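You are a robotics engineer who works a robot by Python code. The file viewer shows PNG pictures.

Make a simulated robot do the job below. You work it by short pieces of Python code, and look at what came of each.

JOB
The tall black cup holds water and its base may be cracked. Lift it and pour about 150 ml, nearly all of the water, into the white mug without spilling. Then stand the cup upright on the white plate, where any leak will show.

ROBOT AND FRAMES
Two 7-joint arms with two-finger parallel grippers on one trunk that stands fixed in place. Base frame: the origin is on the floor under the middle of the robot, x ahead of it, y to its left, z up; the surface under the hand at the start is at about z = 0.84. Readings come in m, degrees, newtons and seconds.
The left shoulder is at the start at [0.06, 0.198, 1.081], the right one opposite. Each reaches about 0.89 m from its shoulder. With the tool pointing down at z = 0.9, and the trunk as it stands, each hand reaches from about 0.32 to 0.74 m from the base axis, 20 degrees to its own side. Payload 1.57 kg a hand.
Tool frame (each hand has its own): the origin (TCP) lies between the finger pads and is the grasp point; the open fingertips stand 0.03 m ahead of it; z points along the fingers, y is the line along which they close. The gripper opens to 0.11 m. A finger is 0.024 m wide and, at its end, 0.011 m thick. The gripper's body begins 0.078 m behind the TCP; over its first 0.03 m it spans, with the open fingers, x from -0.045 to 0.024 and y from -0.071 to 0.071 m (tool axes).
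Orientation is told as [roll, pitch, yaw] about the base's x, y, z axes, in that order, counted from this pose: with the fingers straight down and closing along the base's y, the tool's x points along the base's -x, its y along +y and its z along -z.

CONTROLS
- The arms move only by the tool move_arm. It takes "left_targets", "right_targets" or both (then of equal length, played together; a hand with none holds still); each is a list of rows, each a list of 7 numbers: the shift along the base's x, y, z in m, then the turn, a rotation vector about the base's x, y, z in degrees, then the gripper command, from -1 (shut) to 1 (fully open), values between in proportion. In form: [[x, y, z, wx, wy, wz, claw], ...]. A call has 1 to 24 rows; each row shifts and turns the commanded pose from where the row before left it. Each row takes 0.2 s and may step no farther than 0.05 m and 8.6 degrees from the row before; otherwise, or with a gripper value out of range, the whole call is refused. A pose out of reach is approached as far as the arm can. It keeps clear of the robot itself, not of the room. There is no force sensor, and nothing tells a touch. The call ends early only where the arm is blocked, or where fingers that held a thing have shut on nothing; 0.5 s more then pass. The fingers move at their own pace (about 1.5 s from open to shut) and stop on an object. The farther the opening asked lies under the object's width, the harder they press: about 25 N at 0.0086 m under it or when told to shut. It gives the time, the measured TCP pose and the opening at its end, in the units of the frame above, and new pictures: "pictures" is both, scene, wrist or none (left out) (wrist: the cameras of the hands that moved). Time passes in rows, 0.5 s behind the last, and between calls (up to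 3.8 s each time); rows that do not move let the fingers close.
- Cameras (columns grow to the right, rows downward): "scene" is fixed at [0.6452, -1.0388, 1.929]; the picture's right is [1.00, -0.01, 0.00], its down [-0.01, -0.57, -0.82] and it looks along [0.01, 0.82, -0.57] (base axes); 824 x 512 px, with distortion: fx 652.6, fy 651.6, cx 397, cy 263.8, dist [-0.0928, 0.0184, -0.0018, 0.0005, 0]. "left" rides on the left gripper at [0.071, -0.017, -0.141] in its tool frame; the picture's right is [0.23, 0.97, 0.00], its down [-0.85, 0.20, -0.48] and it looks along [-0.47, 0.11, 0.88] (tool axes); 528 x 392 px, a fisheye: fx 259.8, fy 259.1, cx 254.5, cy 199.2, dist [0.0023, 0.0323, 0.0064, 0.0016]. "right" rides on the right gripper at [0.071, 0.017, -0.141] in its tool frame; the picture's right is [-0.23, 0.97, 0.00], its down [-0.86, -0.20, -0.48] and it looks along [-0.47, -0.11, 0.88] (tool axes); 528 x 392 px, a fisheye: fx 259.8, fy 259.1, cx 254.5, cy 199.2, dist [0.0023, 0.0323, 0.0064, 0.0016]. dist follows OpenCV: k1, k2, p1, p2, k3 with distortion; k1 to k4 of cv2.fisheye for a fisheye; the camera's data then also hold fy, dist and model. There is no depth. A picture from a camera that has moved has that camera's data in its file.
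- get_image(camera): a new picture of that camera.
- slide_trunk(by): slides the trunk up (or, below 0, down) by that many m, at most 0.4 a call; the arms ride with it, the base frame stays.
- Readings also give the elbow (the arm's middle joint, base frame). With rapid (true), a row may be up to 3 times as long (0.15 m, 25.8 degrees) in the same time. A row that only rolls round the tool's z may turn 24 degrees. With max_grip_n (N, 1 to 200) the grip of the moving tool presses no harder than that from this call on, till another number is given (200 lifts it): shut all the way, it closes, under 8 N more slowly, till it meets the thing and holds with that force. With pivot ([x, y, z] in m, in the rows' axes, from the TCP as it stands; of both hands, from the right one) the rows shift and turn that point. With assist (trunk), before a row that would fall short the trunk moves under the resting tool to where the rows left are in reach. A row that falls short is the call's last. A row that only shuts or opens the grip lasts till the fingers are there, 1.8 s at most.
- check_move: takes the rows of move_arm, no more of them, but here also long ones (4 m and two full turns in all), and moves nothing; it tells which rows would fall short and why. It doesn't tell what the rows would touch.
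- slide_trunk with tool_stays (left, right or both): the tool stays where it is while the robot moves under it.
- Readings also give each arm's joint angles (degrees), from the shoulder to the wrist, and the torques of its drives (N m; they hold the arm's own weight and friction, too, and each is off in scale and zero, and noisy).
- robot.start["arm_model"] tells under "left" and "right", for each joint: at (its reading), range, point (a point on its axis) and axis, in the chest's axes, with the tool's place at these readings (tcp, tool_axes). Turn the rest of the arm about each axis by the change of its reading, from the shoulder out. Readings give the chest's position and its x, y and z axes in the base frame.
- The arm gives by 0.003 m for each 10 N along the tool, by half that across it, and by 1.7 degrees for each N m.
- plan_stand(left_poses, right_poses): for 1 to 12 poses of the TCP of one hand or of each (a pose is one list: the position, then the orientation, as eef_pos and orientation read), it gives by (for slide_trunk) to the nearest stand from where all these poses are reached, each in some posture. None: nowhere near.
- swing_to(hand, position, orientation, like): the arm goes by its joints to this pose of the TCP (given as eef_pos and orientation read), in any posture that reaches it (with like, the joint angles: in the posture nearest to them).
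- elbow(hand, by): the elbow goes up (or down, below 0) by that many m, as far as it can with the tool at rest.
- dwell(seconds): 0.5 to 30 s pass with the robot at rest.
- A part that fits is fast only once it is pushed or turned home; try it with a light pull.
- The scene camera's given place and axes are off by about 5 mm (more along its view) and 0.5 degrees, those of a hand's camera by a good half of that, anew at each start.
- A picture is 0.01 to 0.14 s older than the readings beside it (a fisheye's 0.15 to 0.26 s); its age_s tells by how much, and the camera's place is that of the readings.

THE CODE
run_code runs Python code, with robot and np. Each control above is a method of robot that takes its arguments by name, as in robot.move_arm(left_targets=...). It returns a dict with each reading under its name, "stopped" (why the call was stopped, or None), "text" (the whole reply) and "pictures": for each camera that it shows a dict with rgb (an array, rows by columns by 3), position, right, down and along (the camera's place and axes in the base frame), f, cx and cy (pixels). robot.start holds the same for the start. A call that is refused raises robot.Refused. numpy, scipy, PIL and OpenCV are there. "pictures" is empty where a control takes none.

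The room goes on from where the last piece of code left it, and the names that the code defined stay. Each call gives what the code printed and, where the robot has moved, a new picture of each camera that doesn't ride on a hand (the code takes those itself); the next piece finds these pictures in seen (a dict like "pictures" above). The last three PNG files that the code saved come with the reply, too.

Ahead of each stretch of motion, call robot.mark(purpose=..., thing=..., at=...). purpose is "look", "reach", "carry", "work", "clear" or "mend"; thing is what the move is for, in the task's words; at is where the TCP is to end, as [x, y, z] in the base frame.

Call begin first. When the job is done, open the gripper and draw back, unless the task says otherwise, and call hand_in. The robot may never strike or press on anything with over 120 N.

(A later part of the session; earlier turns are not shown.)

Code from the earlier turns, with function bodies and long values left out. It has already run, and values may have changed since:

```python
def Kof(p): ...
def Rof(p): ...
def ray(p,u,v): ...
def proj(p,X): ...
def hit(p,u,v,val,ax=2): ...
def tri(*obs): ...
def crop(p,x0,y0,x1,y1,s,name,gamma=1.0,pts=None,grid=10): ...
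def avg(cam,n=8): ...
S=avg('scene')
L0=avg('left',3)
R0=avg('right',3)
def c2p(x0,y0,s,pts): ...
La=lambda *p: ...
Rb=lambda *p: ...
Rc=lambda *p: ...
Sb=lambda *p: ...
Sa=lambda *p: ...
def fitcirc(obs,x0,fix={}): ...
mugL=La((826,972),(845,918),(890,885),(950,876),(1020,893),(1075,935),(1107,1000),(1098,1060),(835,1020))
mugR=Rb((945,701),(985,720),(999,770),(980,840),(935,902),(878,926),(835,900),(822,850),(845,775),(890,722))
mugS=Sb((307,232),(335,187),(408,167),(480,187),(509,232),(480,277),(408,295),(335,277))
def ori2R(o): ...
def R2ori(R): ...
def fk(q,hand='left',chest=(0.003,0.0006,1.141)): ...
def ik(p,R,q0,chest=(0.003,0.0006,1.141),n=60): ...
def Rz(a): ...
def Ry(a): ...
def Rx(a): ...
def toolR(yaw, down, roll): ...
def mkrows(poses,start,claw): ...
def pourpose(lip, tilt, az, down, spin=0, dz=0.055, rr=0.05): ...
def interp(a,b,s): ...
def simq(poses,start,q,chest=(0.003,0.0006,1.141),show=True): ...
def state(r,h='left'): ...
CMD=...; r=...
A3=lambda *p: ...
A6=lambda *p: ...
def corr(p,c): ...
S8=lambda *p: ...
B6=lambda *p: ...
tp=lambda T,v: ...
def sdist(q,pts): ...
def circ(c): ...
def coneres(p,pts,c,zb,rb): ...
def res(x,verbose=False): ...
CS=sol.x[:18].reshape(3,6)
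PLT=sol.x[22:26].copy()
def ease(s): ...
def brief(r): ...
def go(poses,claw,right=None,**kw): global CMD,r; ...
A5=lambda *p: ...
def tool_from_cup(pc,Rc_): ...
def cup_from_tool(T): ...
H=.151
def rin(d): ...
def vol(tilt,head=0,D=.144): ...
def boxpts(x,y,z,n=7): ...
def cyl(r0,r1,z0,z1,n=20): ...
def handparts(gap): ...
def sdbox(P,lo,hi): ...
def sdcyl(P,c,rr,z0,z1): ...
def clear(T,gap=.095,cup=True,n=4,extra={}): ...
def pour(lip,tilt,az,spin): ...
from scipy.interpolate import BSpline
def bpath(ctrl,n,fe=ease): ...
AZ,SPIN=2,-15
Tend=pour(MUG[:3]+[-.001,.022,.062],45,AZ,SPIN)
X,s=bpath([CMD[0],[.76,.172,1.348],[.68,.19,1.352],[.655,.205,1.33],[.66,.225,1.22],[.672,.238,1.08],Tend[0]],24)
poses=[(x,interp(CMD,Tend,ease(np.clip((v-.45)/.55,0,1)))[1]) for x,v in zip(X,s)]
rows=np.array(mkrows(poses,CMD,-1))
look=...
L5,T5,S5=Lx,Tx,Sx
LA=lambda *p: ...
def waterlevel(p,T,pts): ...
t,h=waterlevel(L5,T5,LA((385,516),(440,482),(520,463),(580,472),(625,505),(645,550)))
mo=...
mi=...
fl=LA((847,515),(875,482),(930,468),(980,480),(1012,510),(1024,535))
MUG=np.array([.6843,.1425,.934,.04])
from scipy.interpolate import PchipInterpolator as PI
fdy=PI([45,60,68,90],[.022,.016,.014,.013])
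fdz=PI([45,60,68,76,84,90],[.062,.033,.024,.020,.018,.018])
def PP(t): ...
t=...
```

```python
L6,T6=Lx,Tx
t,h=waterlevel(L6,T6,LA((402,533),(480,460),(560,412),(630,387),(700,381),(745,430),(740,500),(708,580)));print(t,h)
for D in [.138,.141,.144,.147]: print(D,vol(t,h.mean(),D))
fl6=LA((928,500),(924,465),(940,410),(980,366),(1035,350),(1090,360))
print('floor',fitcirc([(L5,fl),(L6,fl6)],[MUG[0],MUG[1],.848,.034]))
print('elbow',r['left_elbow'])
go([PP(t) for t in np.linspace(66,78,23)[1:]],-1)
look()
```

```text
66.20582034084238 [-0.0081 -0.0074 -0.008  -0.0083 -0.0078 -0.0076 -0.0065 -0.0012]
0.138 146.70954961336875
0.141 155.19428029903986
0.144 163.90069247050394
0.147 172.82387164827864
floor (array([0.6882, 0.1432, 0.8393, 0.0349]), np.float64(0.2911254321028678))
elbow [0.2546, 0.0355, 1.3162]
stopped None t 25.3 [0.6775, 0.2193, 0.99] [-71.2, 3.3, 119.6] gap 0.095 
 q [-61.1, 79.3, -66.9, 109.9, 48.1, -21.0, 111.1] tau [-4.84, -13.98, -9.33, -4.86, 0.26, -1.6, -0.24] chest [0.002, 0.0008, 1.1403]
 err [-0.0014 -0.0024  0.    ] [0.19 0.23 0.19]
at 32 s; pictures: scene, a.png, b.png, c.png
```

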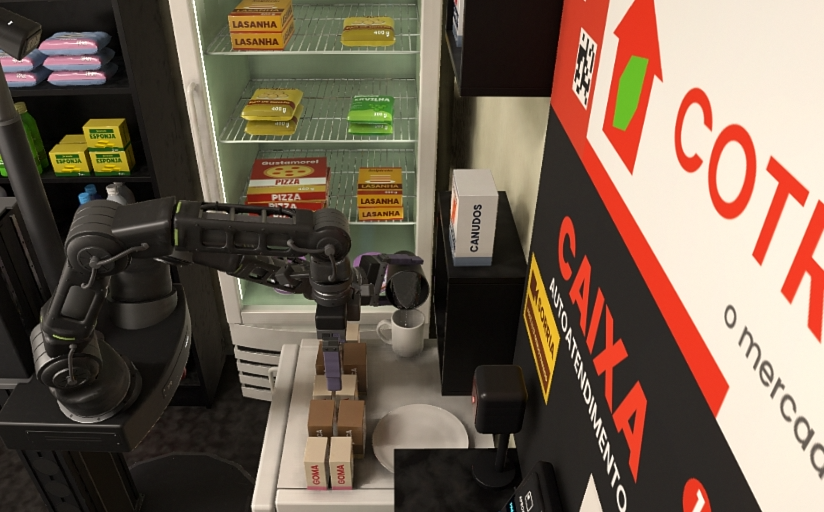

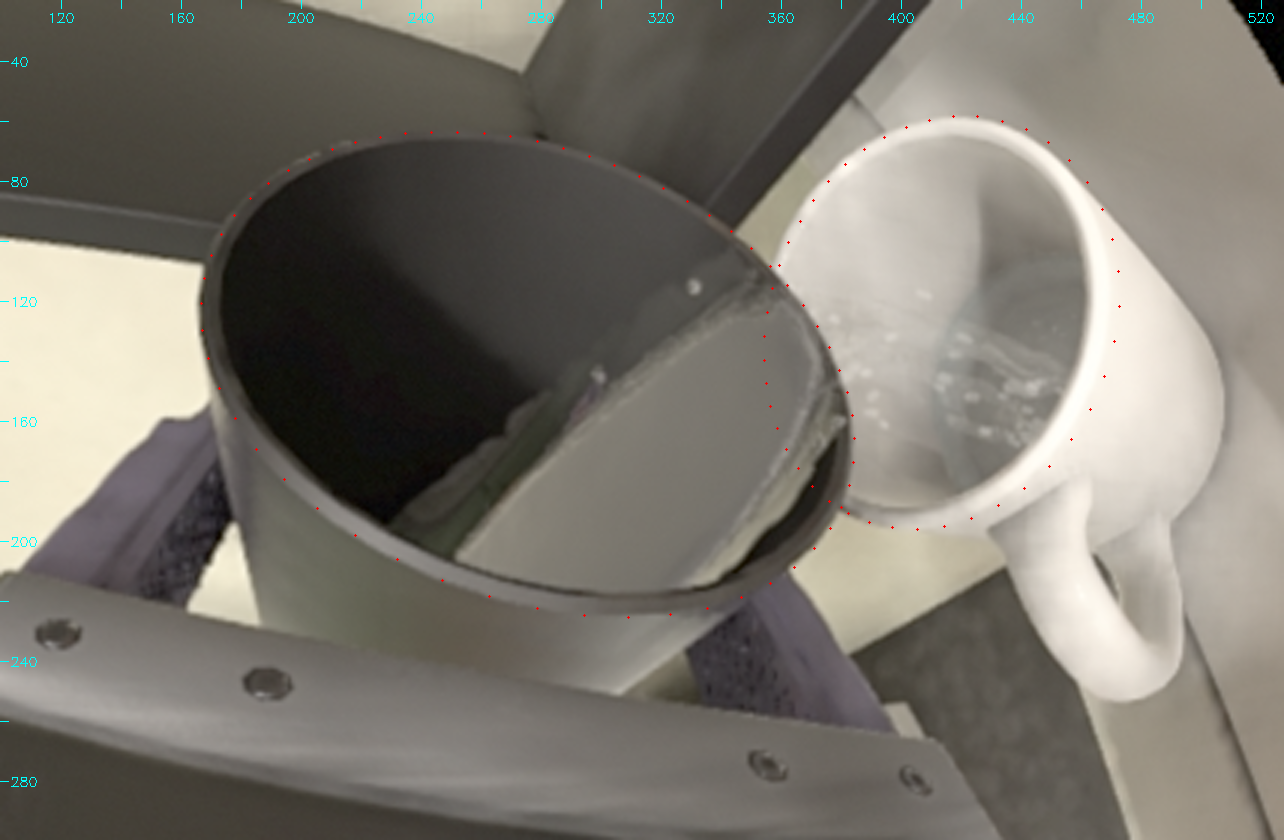

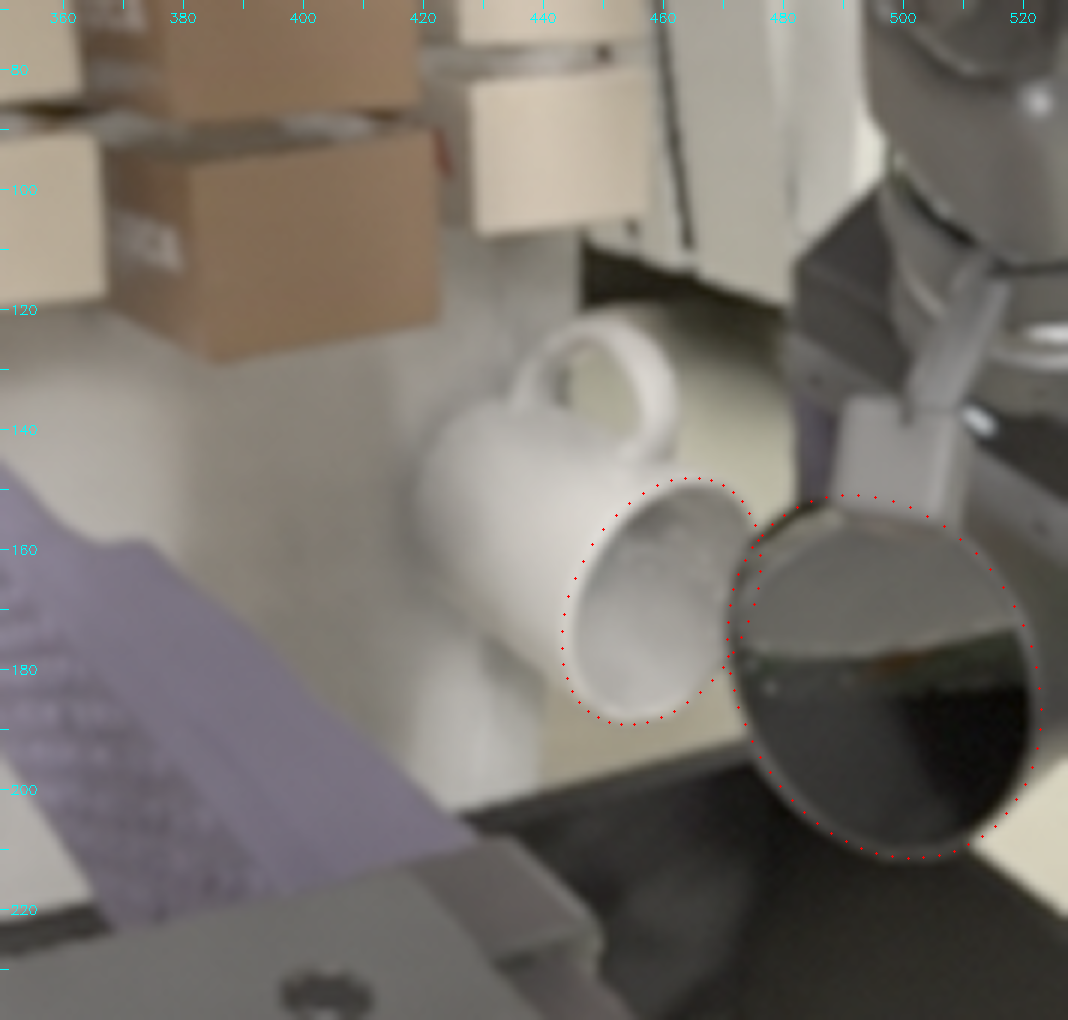

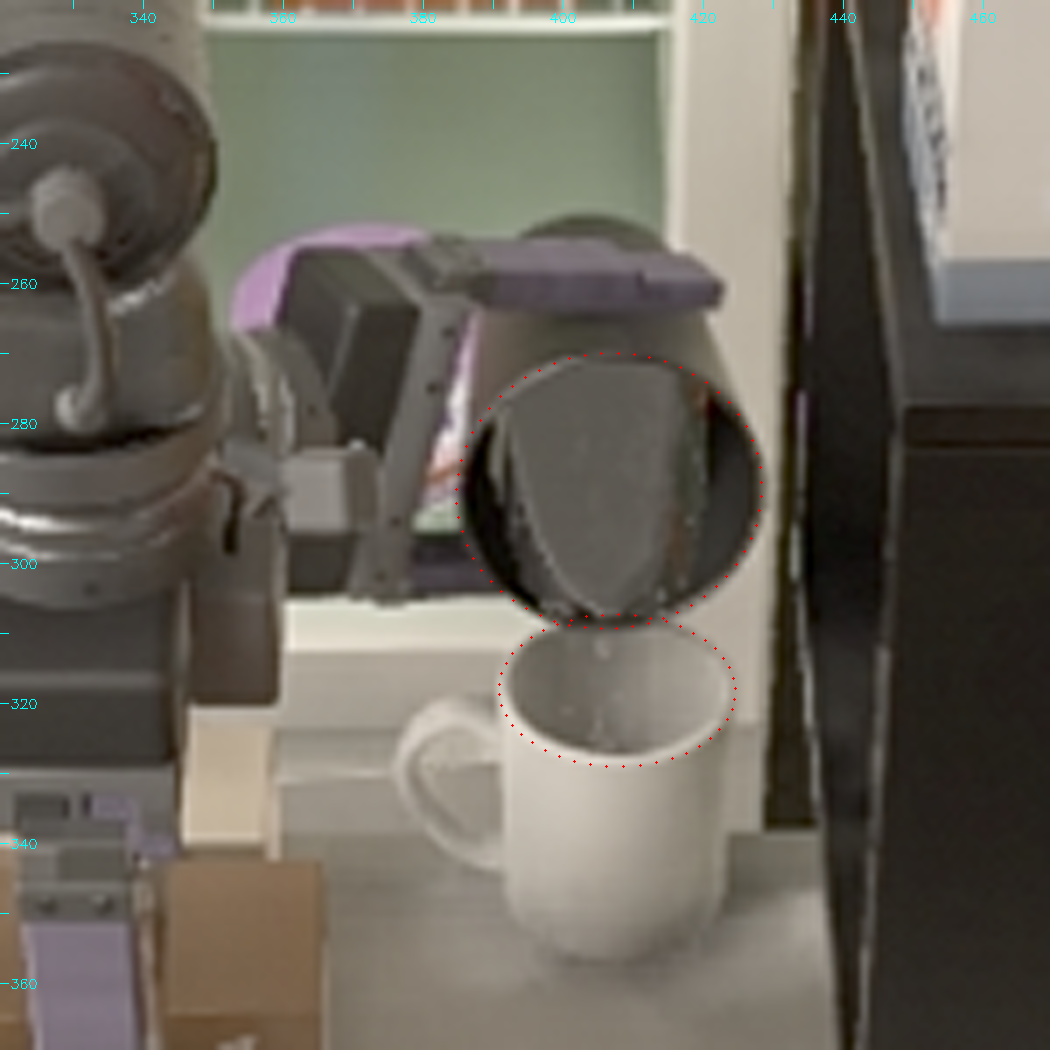

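```python
L7=corr(avg('left',3),CS[1]);T7=state(r)
print(r['left_elbow'])
pts=np.vstack([proj(L7,circ([MUG[0],MUG[1],z,.0348+(z-.843)/.091*.0013])[np.r_[0:120:6,330:360:6]]) for z in [.843,.863,.883,.903]])
crop(L7,220,40,520,240,5,'a.png',0.8,grid=20,pts=pts)
crop(L7,350,40,500,210,7,'b.png',1.3,grid=20)
```

```text
[0.2333, -0.0209, 1.2684]
at 35 s; pictures: a.png, b.png
```

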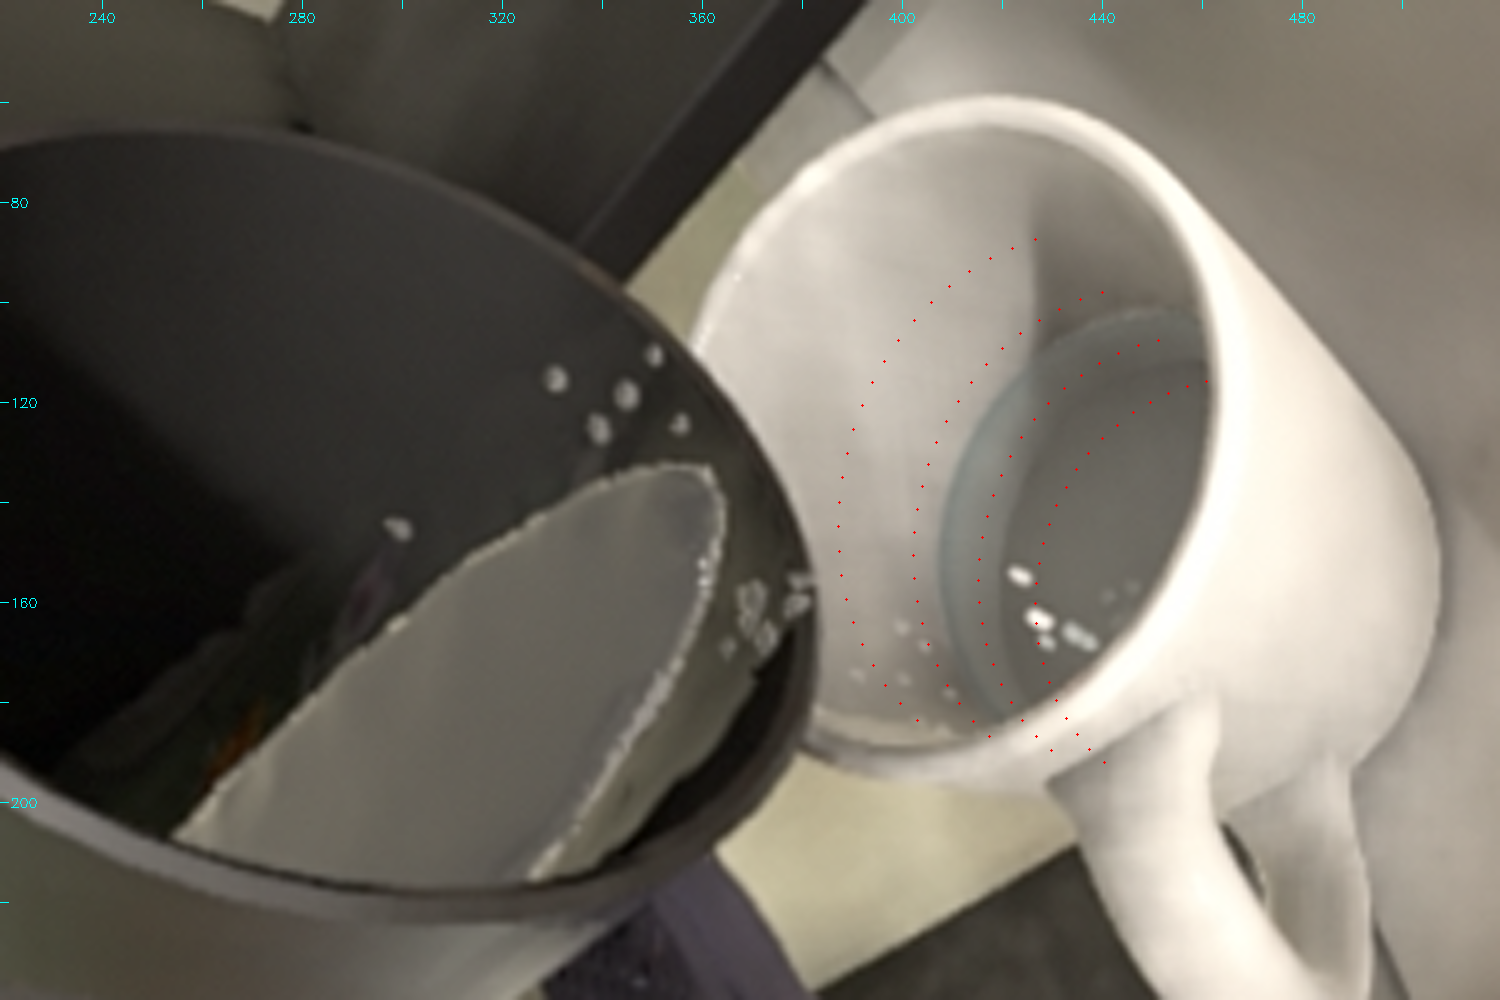

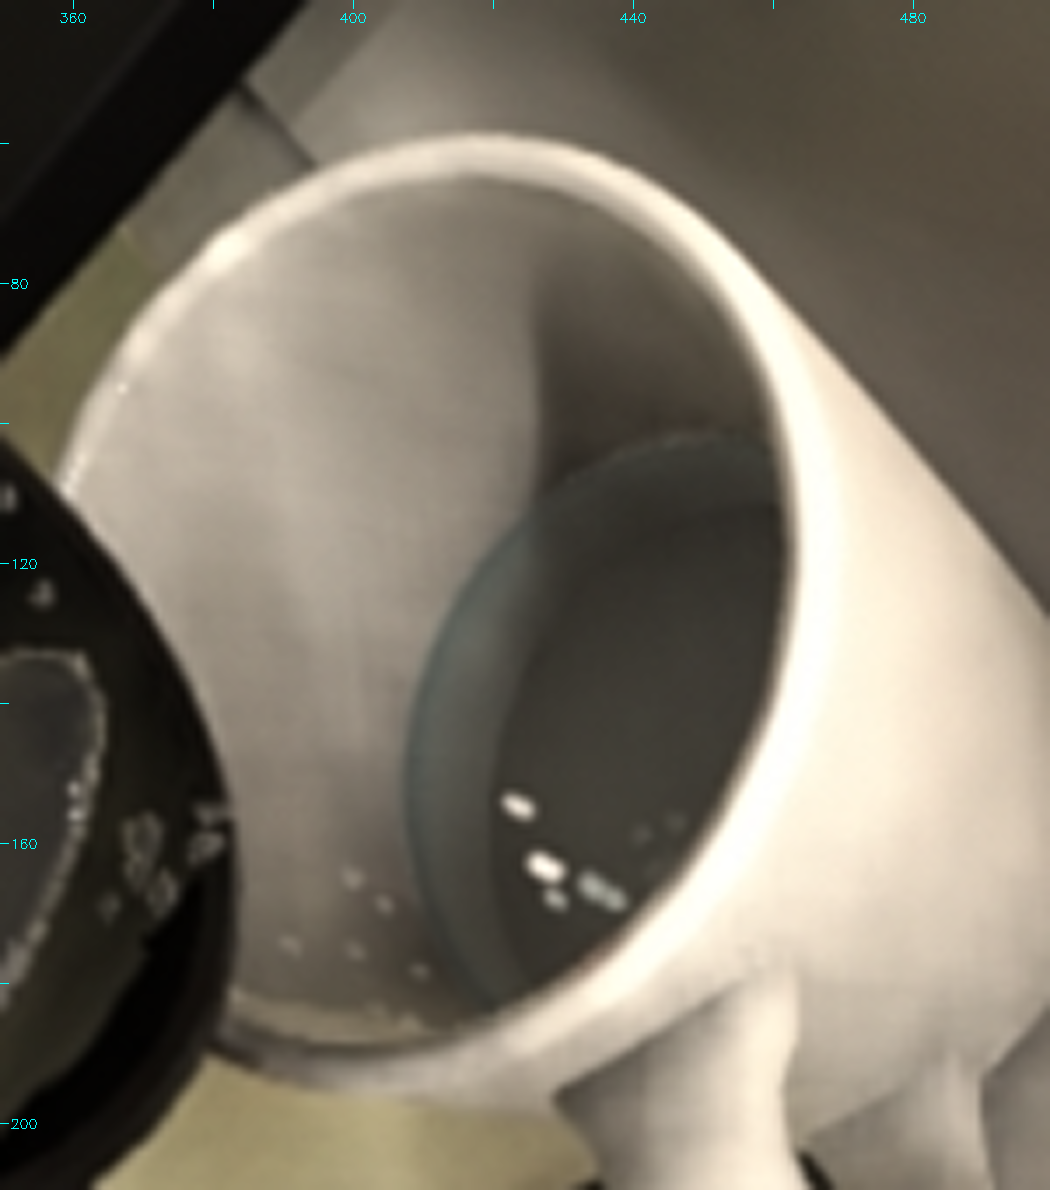

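```python
L7=corr(avg('left',3),CS[1])
B7=lambda *p:c2p(350,40,7,p); A7=lambda *p:c2p(220,40,5,p)
mo=fitcirc([(L7,B7((62,460),(120,335),(220,225),(350,155),(490,131),(610,155),(700,212)))],MUG,{3:.04});print(mo)
mi=fitcirc([(L7,B7((150,350),(260,240),(470,176),(600,197),(715,290),(780,420),(798,560),(770,740),(690,880),(560,990),(420,1045)))],MUG,{3:.0361});print(mi)
def muglevel(p,pts,c):
    out=[]
    for u,v in pts:
        o,d=ray(p,u,v); zs=np.linspace(.82,.934,1200); X=o+np.outer((zs-o[2])/d[2],d); g=np.hypot(X[:,0]-c[0],X[:,1]-c[1])-(.0355+(zs-.845)/.09*.0006)
        i=np.where(g<0)[0]; out.append(zs[i[0]] if len(i) else np.nan)
    return np.array(out)
wl=B7((780,443),(700,431),(620,450),(535,510),(460,600),(415,710),(405,810),(425,915))
print(muglevel(L7,wl,mi[0]),muglevel(L7,wl,MUG),fitcirc([(L7,wl)],[MUG[0],MUG[1],.875,.035],{3:.0357}))
print('floor',muglevel(L5,fl,MUG),muglevel(L6,fl6,MUG))
t,h=waterlevel(L7,T7,A7((175,832),(330,668),(470,557),(600,480),(700,466),(722,530),(680,660),(600,790)));print(t,h,vol(t,np.median(h)),vol(t,0))
S7=corr(avg('scene',6),CS[0]);crop(S7,350,280,460,390,9,'a.png',1.)
R7=corr(avg('right',3),CS[2]);crop(R7,390,110,500,210,9,'b.png',1.)
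crop(L7,340,40,528,260,6,'c.png',1.2,grid=20)
```

```text
(array([0.6861, 0.1438, 0.9343, 0.04  ]), np.float64(0.3516270025775606))
(array([0.6833, 0.1427, 0.9366, 0.0361]), np.float64(0.47657357607829753))
[0.8729 0.8764 0.8768 0.8753 0.8753 0.8755 0.8753 0.8747] [0.8702 0.8741 0.8749 0.8738 0.8742 0.8747 0.875  0.875 ] (array([0.6865, 0.144 , 0.8709, 0.0357]), np.float64(0.4292685380428356))
floor [0.8477 0.8489 0.8442 0.8422 0.838  0.8334] [0.8416 0.8439 0.8451 0.8459 0.8437 0.842 ]
78.20306923392282 [ 0.0003  0.0006 -0.0001 -0.0004 -0.0006 -0.0009 -0.0013 -0.0019] 57.776013226371106 61.484768972375434
at 35 s; pictures: a.png, b.png, c.png
```

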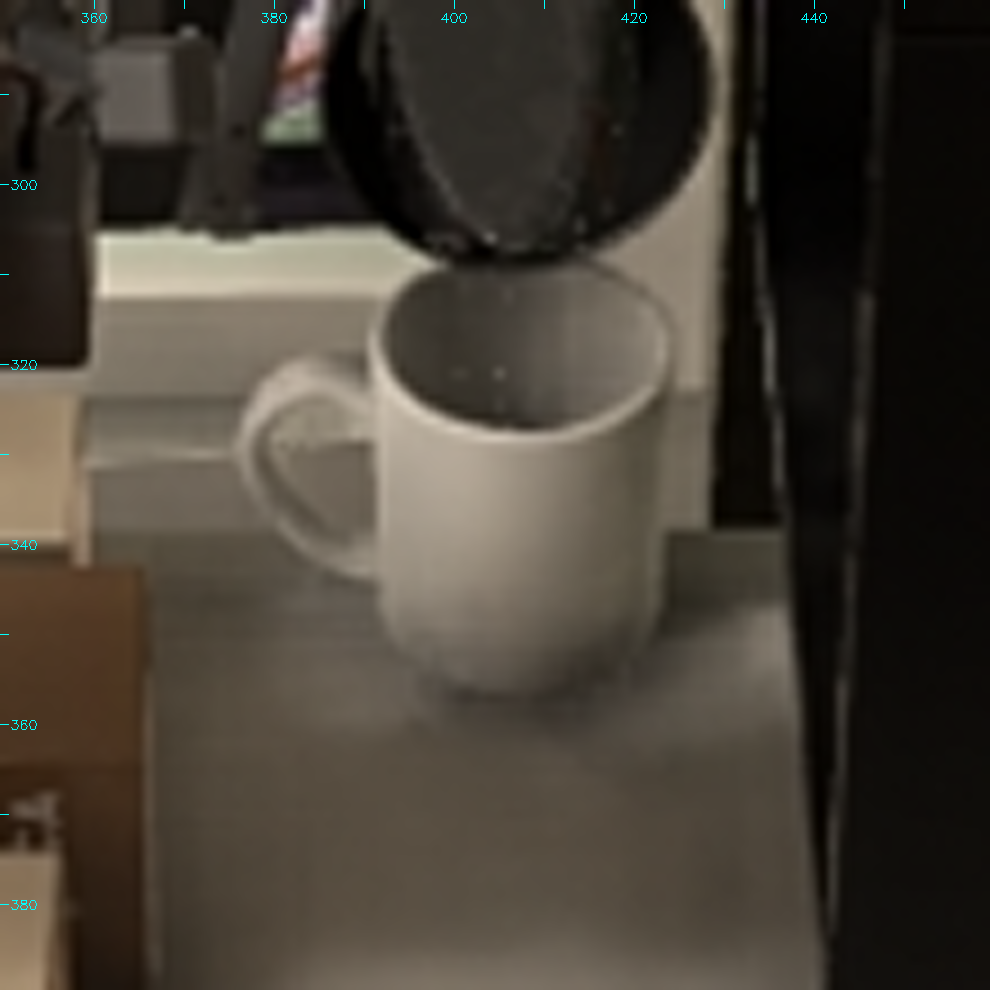

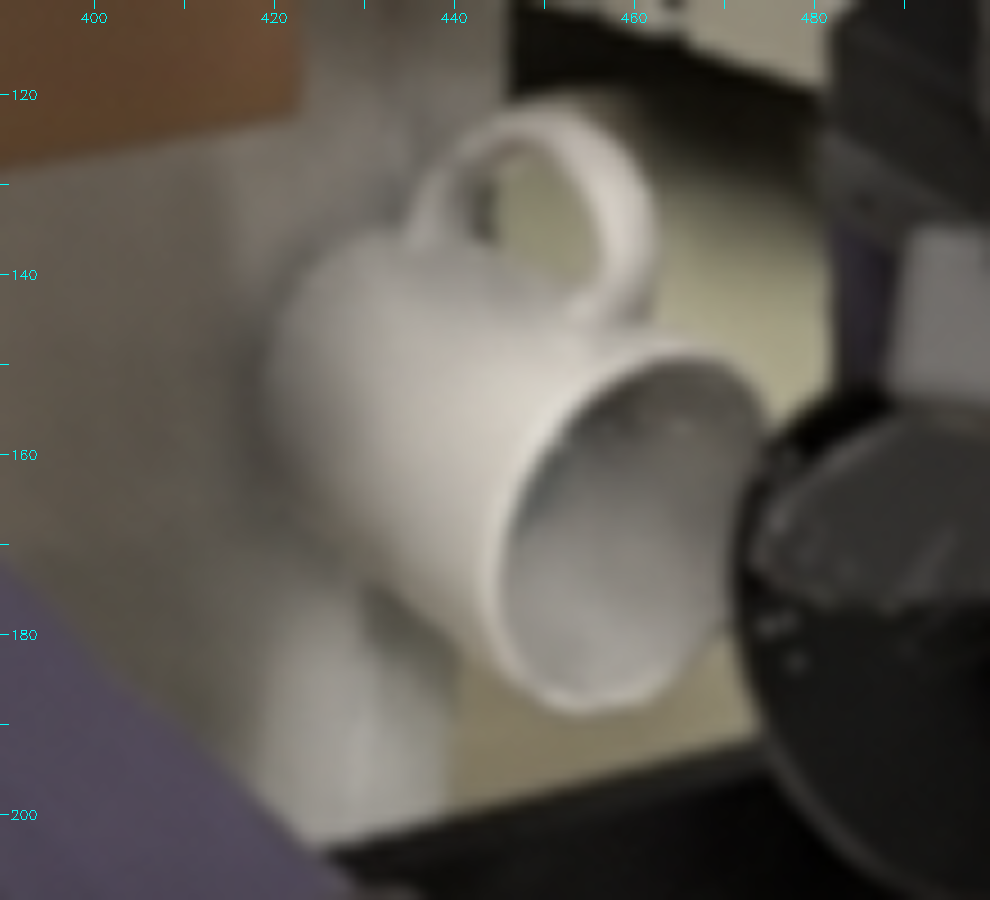

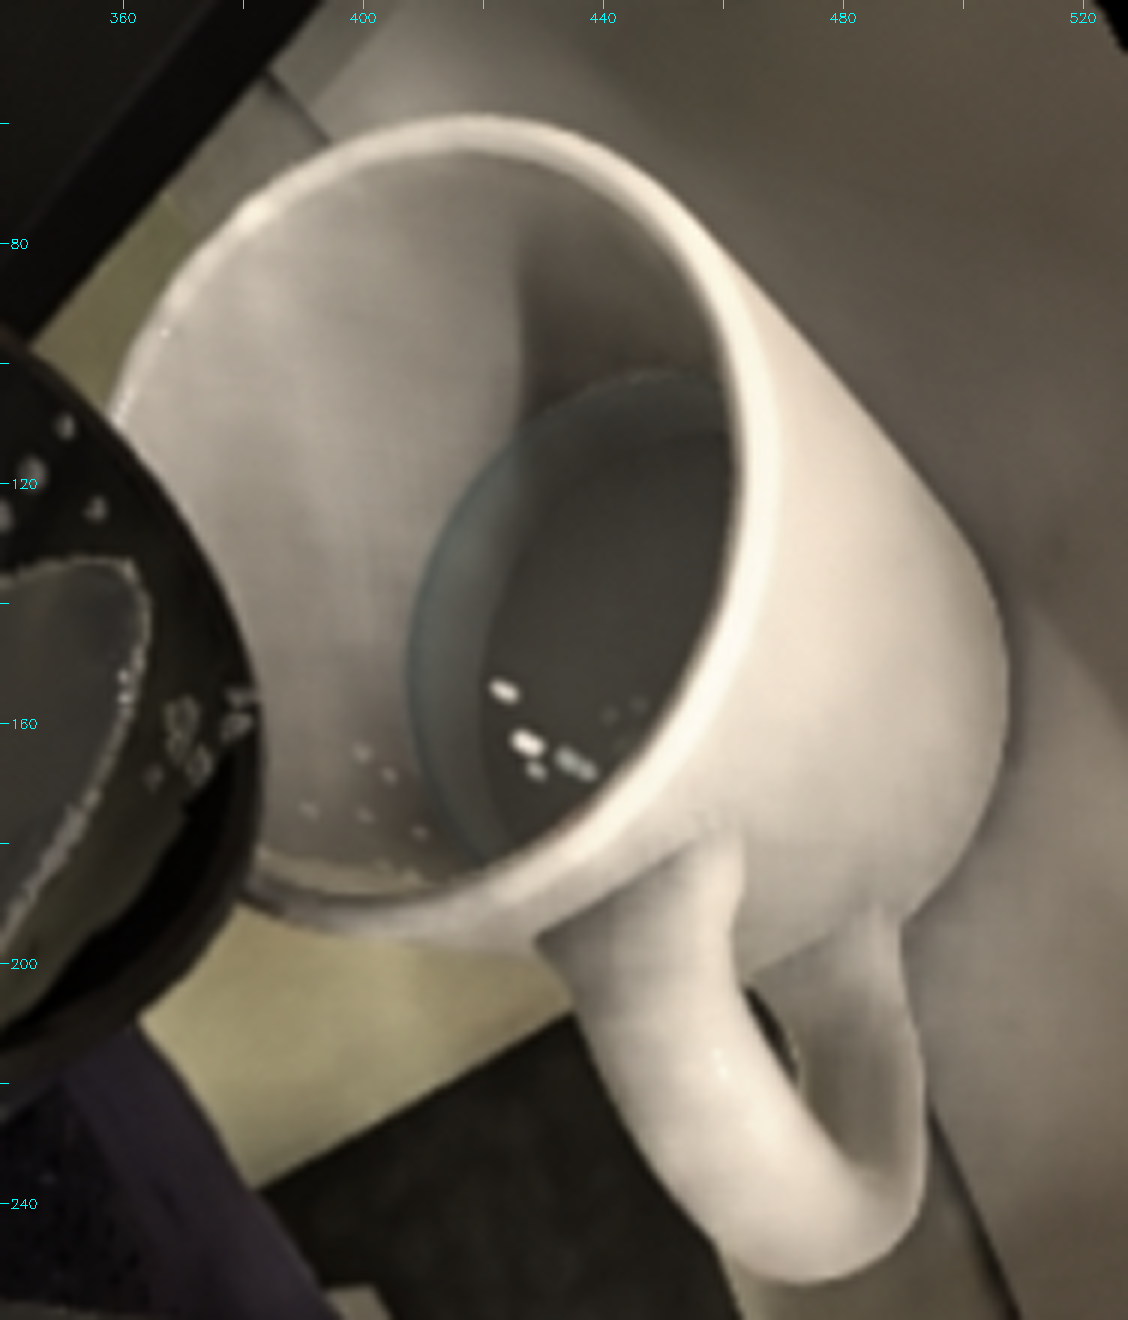

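```python
fdy=PI([45,60,68,78,81,90],[.022,.016,.014,.0133,.011,.011])
print([clear(PP(t),n=3) for t in (80,83)])
robot.mark(purpose='work',thing='pour the water from the tall black cup into the white mug',at=PP(82.8)[0].tolist())
go([PP(t) for t in np.linspace(78,82.8,9)[1:]],-1)
r=robot.dwell(seconds=2.0); brief(r); print(r['left_elbow'])
L8=corr(avg('left',1),CS[1]);T8=state(r)
crop(L8,220,40,520,240,5,'a.png',0.8,grid=20)
crop(L8,350,40,500,210,7,'b.png',1.3,grid=20)
```

```text
[[(0.014, 'cup', 'mug'), (0.016, 'fing', 'mug'), (0.017, 'cup', 'shelf')], [(0.015, 'cup', 'mug'), (0.016, 'cup', 'shelf'), (0.016, 'fing', 'mug')]]
stopped None t 37.7 [0.6784, 0.2145, 0.994] [-73.5, -0.7, 119.8] gap 0.0949 
 q [-63.7, 84.9, -69.5, 109.1, 53.3, -19.0, 107.7] tau [-4.19, -14.75, -9.43, -3.77, 0.14, -1.49, -0.24] chest [0.0019, 0.0008, 1.1403]
 err [-0.0006 -0.0016 -0.0001] [0.01 0.02 0.45]
stopped None t 40.0 [0.6784, 0.2147, 0.9942] [-73.5, -0.7, 119.8] gap 0.0949 
 q [-63.7, 84.9, -69.5, 109.2, 53.2, -19.0, 107.7] tau [-4.47, -14.27, -9.39, -3.97, 0.23, -1.46, -0.22] chest [0.0019, 0.0008, 1.1403]
[0.2298, -0.0425, 1.2468]
at 41 s; pictures: scene, a.png, b.png
```

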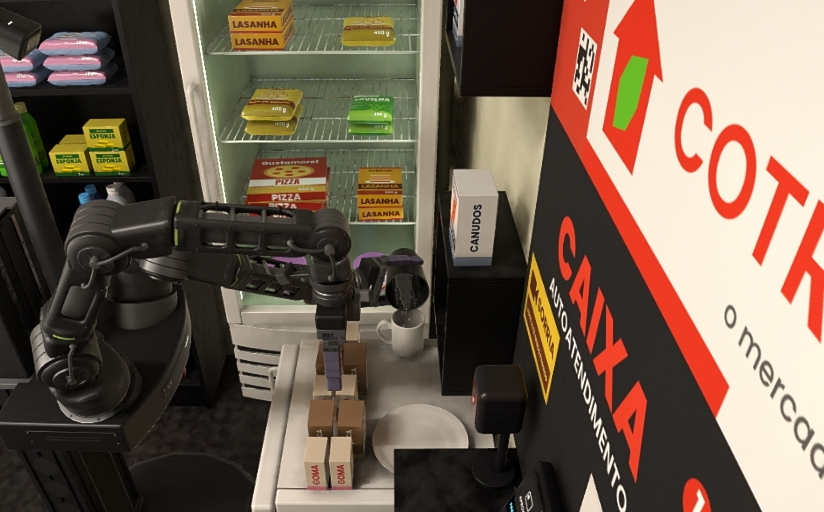

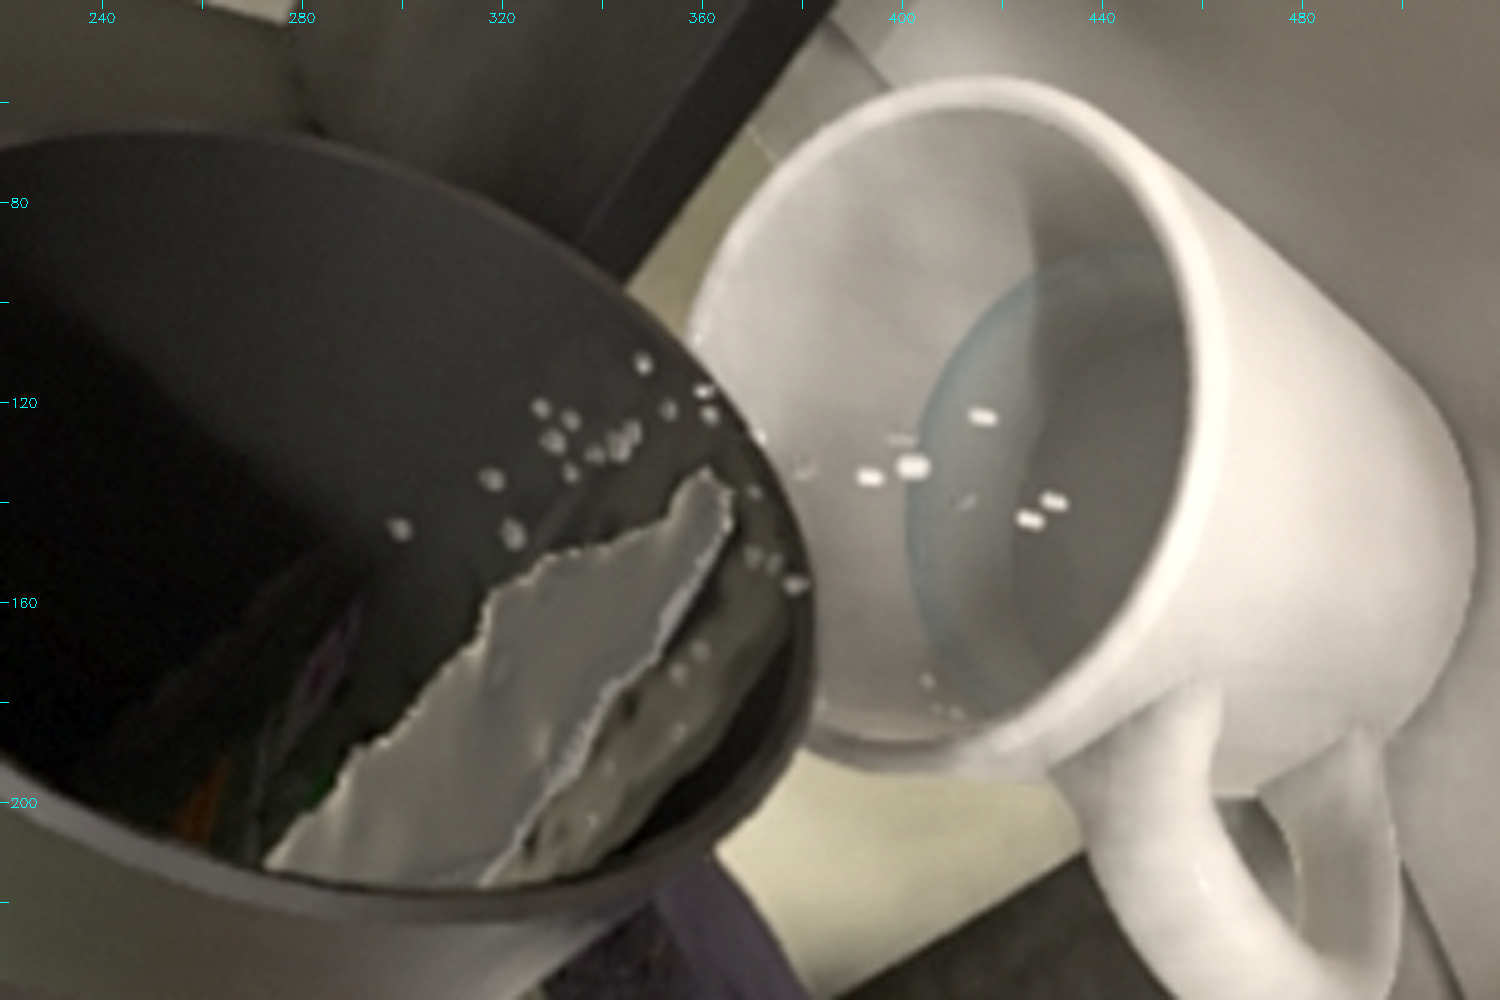

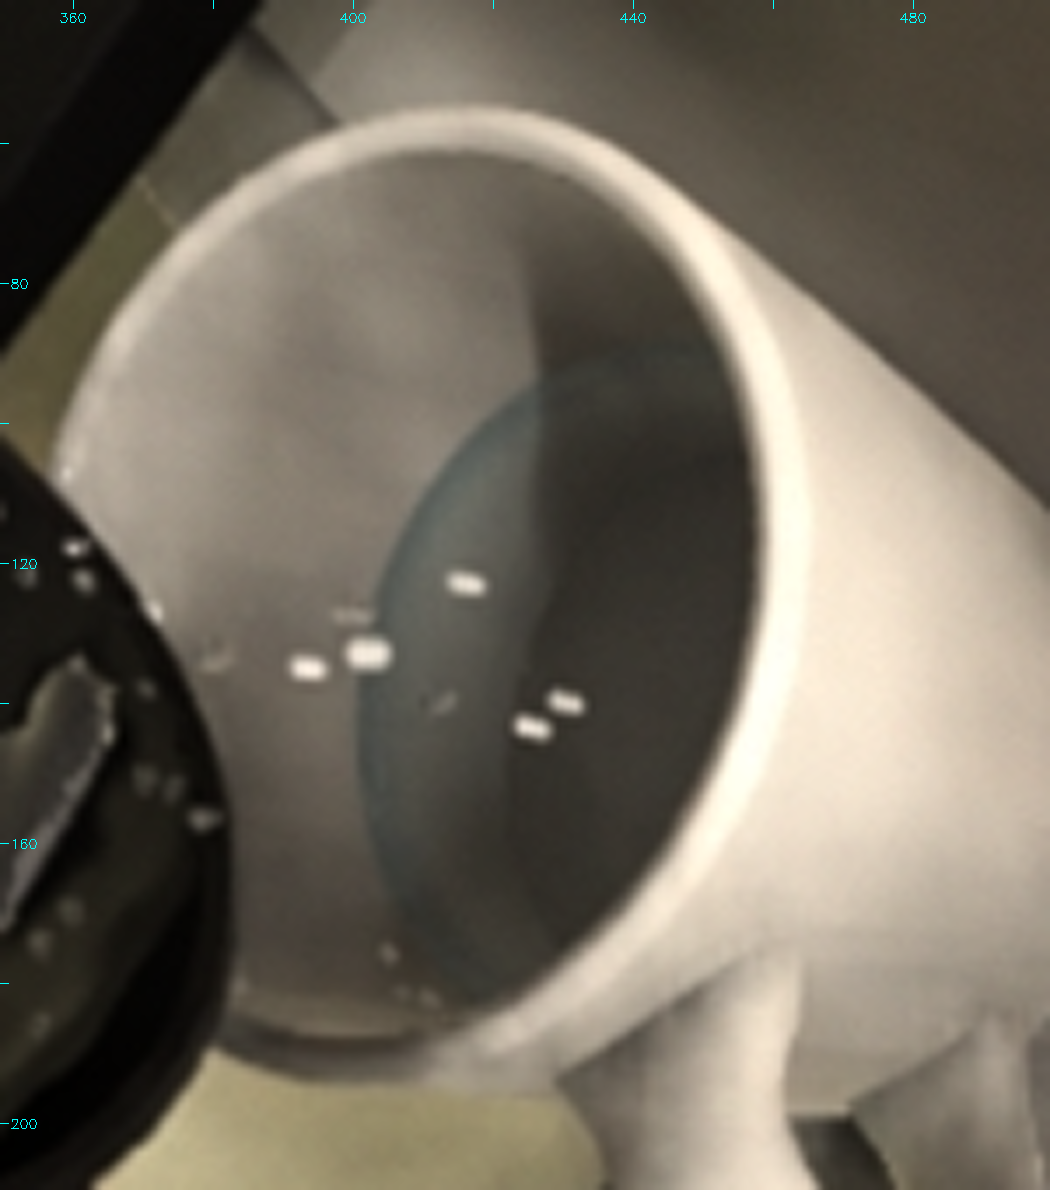

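```python
wl=B7((700,342),(620,346),(540,378),(460,440),(395,540),(360,700),(368,820),(405,930))
print(muglevel(L8,wl,MUG))
t,h=waterlevel(L8,T8,A7((265,863),(355,750),(480,630),(600,545),(650,660),(560,765),(490,875)));print(t,h,vol(t,np.median(h)),vol(t,0))
# placing
ZP=.845
for yaw in [-20,-30,-40]:
    for dx,dy in [(0,0),(-.003,.003)]:
        T=tool_from_cup(np.array([PLT[0]+dx,PLT[1]+dy,ZP+H]),Rz(yaw));print(yaw,dx,T[0],clear(T,n=5),clear(T,gap=.11,cup=False,n=4))
```

```text
[0.8876 0.89   0.8907 0.8914 0.8912 0.8899 0.8896 0.89  ]
82.8121124474761 [-0.0009  0.     -0.0002 -0.0006 -0.0006 -0.0018 -0.0016] 14.357903342822194 17.429735745244205
-20 0 [ 0.703  -0.1597  0.9391] [(0.005, 'cup', 'top'), (0.005, 'fing', 'counter'), (0.006, 'lug', 'brown'), (0.018, 'fing', 'shelf'), (0.021, 'body', 'brown')] [(-0.001, 'fing', 'counter'), (0.006, 'lug', 'brown'), (0.011, 'fing', 'shelf'), (0.021, 'body', 'brown')]
-20 -0.003 [ 0.7    -0.1567  0.9391] [(0.003, 'lug', 'brown'), (0.005, 'cup', 'top'), (0.008, 'fing', 'counter'), (0.017, 'fing', 'shelf'), (0.019, 'body', 'brown')] [(0.001, 'fing', 'counter'), (0.003, 'lug', 'brown'), (0.009, 'fing', 'shelf'), (0.019, 'body', 'brown')]
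-30 0 [ 0.7031 -0.1594  0.9391] [(0.005, 'cup', 'top'), (0.006, 'fing', 'counter'), (0.006, 'lug', 'brown'), (0.017, 'fing', 'shelf'), (0.019, 'body', 'brown')] [(-0.0, 'fing', 'counter'), (0.006, 'lug', 'brown'), (0.011, 'fing', 'shelf'), (0.019, 'body', 'brown')]
-30 -0.003 [ 0.7001 -0.1564  0.9391] [(0.004, 'lug', 'brown'), (0.005, 'cup', 'top'), (0.008, 'fing', 'counter'), (0.017, 'body', 'brown'), (0.019, 'fing', 'shelf')] [(0.002, 'fing', 'counter'), (0.004, 'lug', 'brown'), (0.012, 'fing', 'shelf'), (0.017, 'body', 'brown')]
-40 0 [ 0.7032 -0.1592  0.9391] [(0.005, 'cup', 'top'), (0.008, 'fing', 'counter'), (0.008, 'lug', 'brown'), (0.016, 'fing', 'shelf'), (0.018, 'body', 'brown')] [(0.002, 'fing', 'counter'), (0.008, 'fing', 'shelf'), (0.008, 'lug', 'brown'), (0.018, 'body', 'brown')]
-40 -0.003 [ 0.7002 -0.1562  0.9391] [(0.005, 'cup', 'top'), (0.008, 'lug', 'brown'), (0.01, 'fing', 'counter'), (0.015, 'fing', 'shelf'), (0.016, 'body', 'brown')] [(0.005, 'fing', 'counter'), (0.008, 'fing', 'shelf'), (0.008, 'lug', 'brown'), (0.016, 'body', 'brown')]
at 41 s; pictures: none, as the robot has not moved
```

```python
robot.mark(purpose='work',thing='pour the water from the tall black cup into the white mug',at=PP(45)[0].tolist())
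go([PP(82.8-(82.8-45)*ease(s)) for s in np.linspace(0,1,11)[1:]],-1)
look(); L9,T9,S9,R9=Lx,Tx,Sx,Rx_
crop(L9,340,100,490,250,7,'b.png',1.3,grid=20)
print(r['left_elbow'])
```

```text
stopped None t 43.3 [0.6787, 0.2382, 0.99] [-54.2, 32.2, 124.9] gap 0.0949 
 q [-39.8, 45.9, -47.4, 113.9, 17.9, -26.6, 130.3] tau [-4.53, -13.42, -3.04, -7.07, 0.03, -1.48, -0.18] chest [0.0025, -0.0, 1.1403]
 err [ 0.0002 -0.0015 -0.0008] [ 0.19 -0.03  0.04]
[0.2591, 0.1415, 1.3721]
at 44 s; pictures: scene, a.png, c.png, b.png
```

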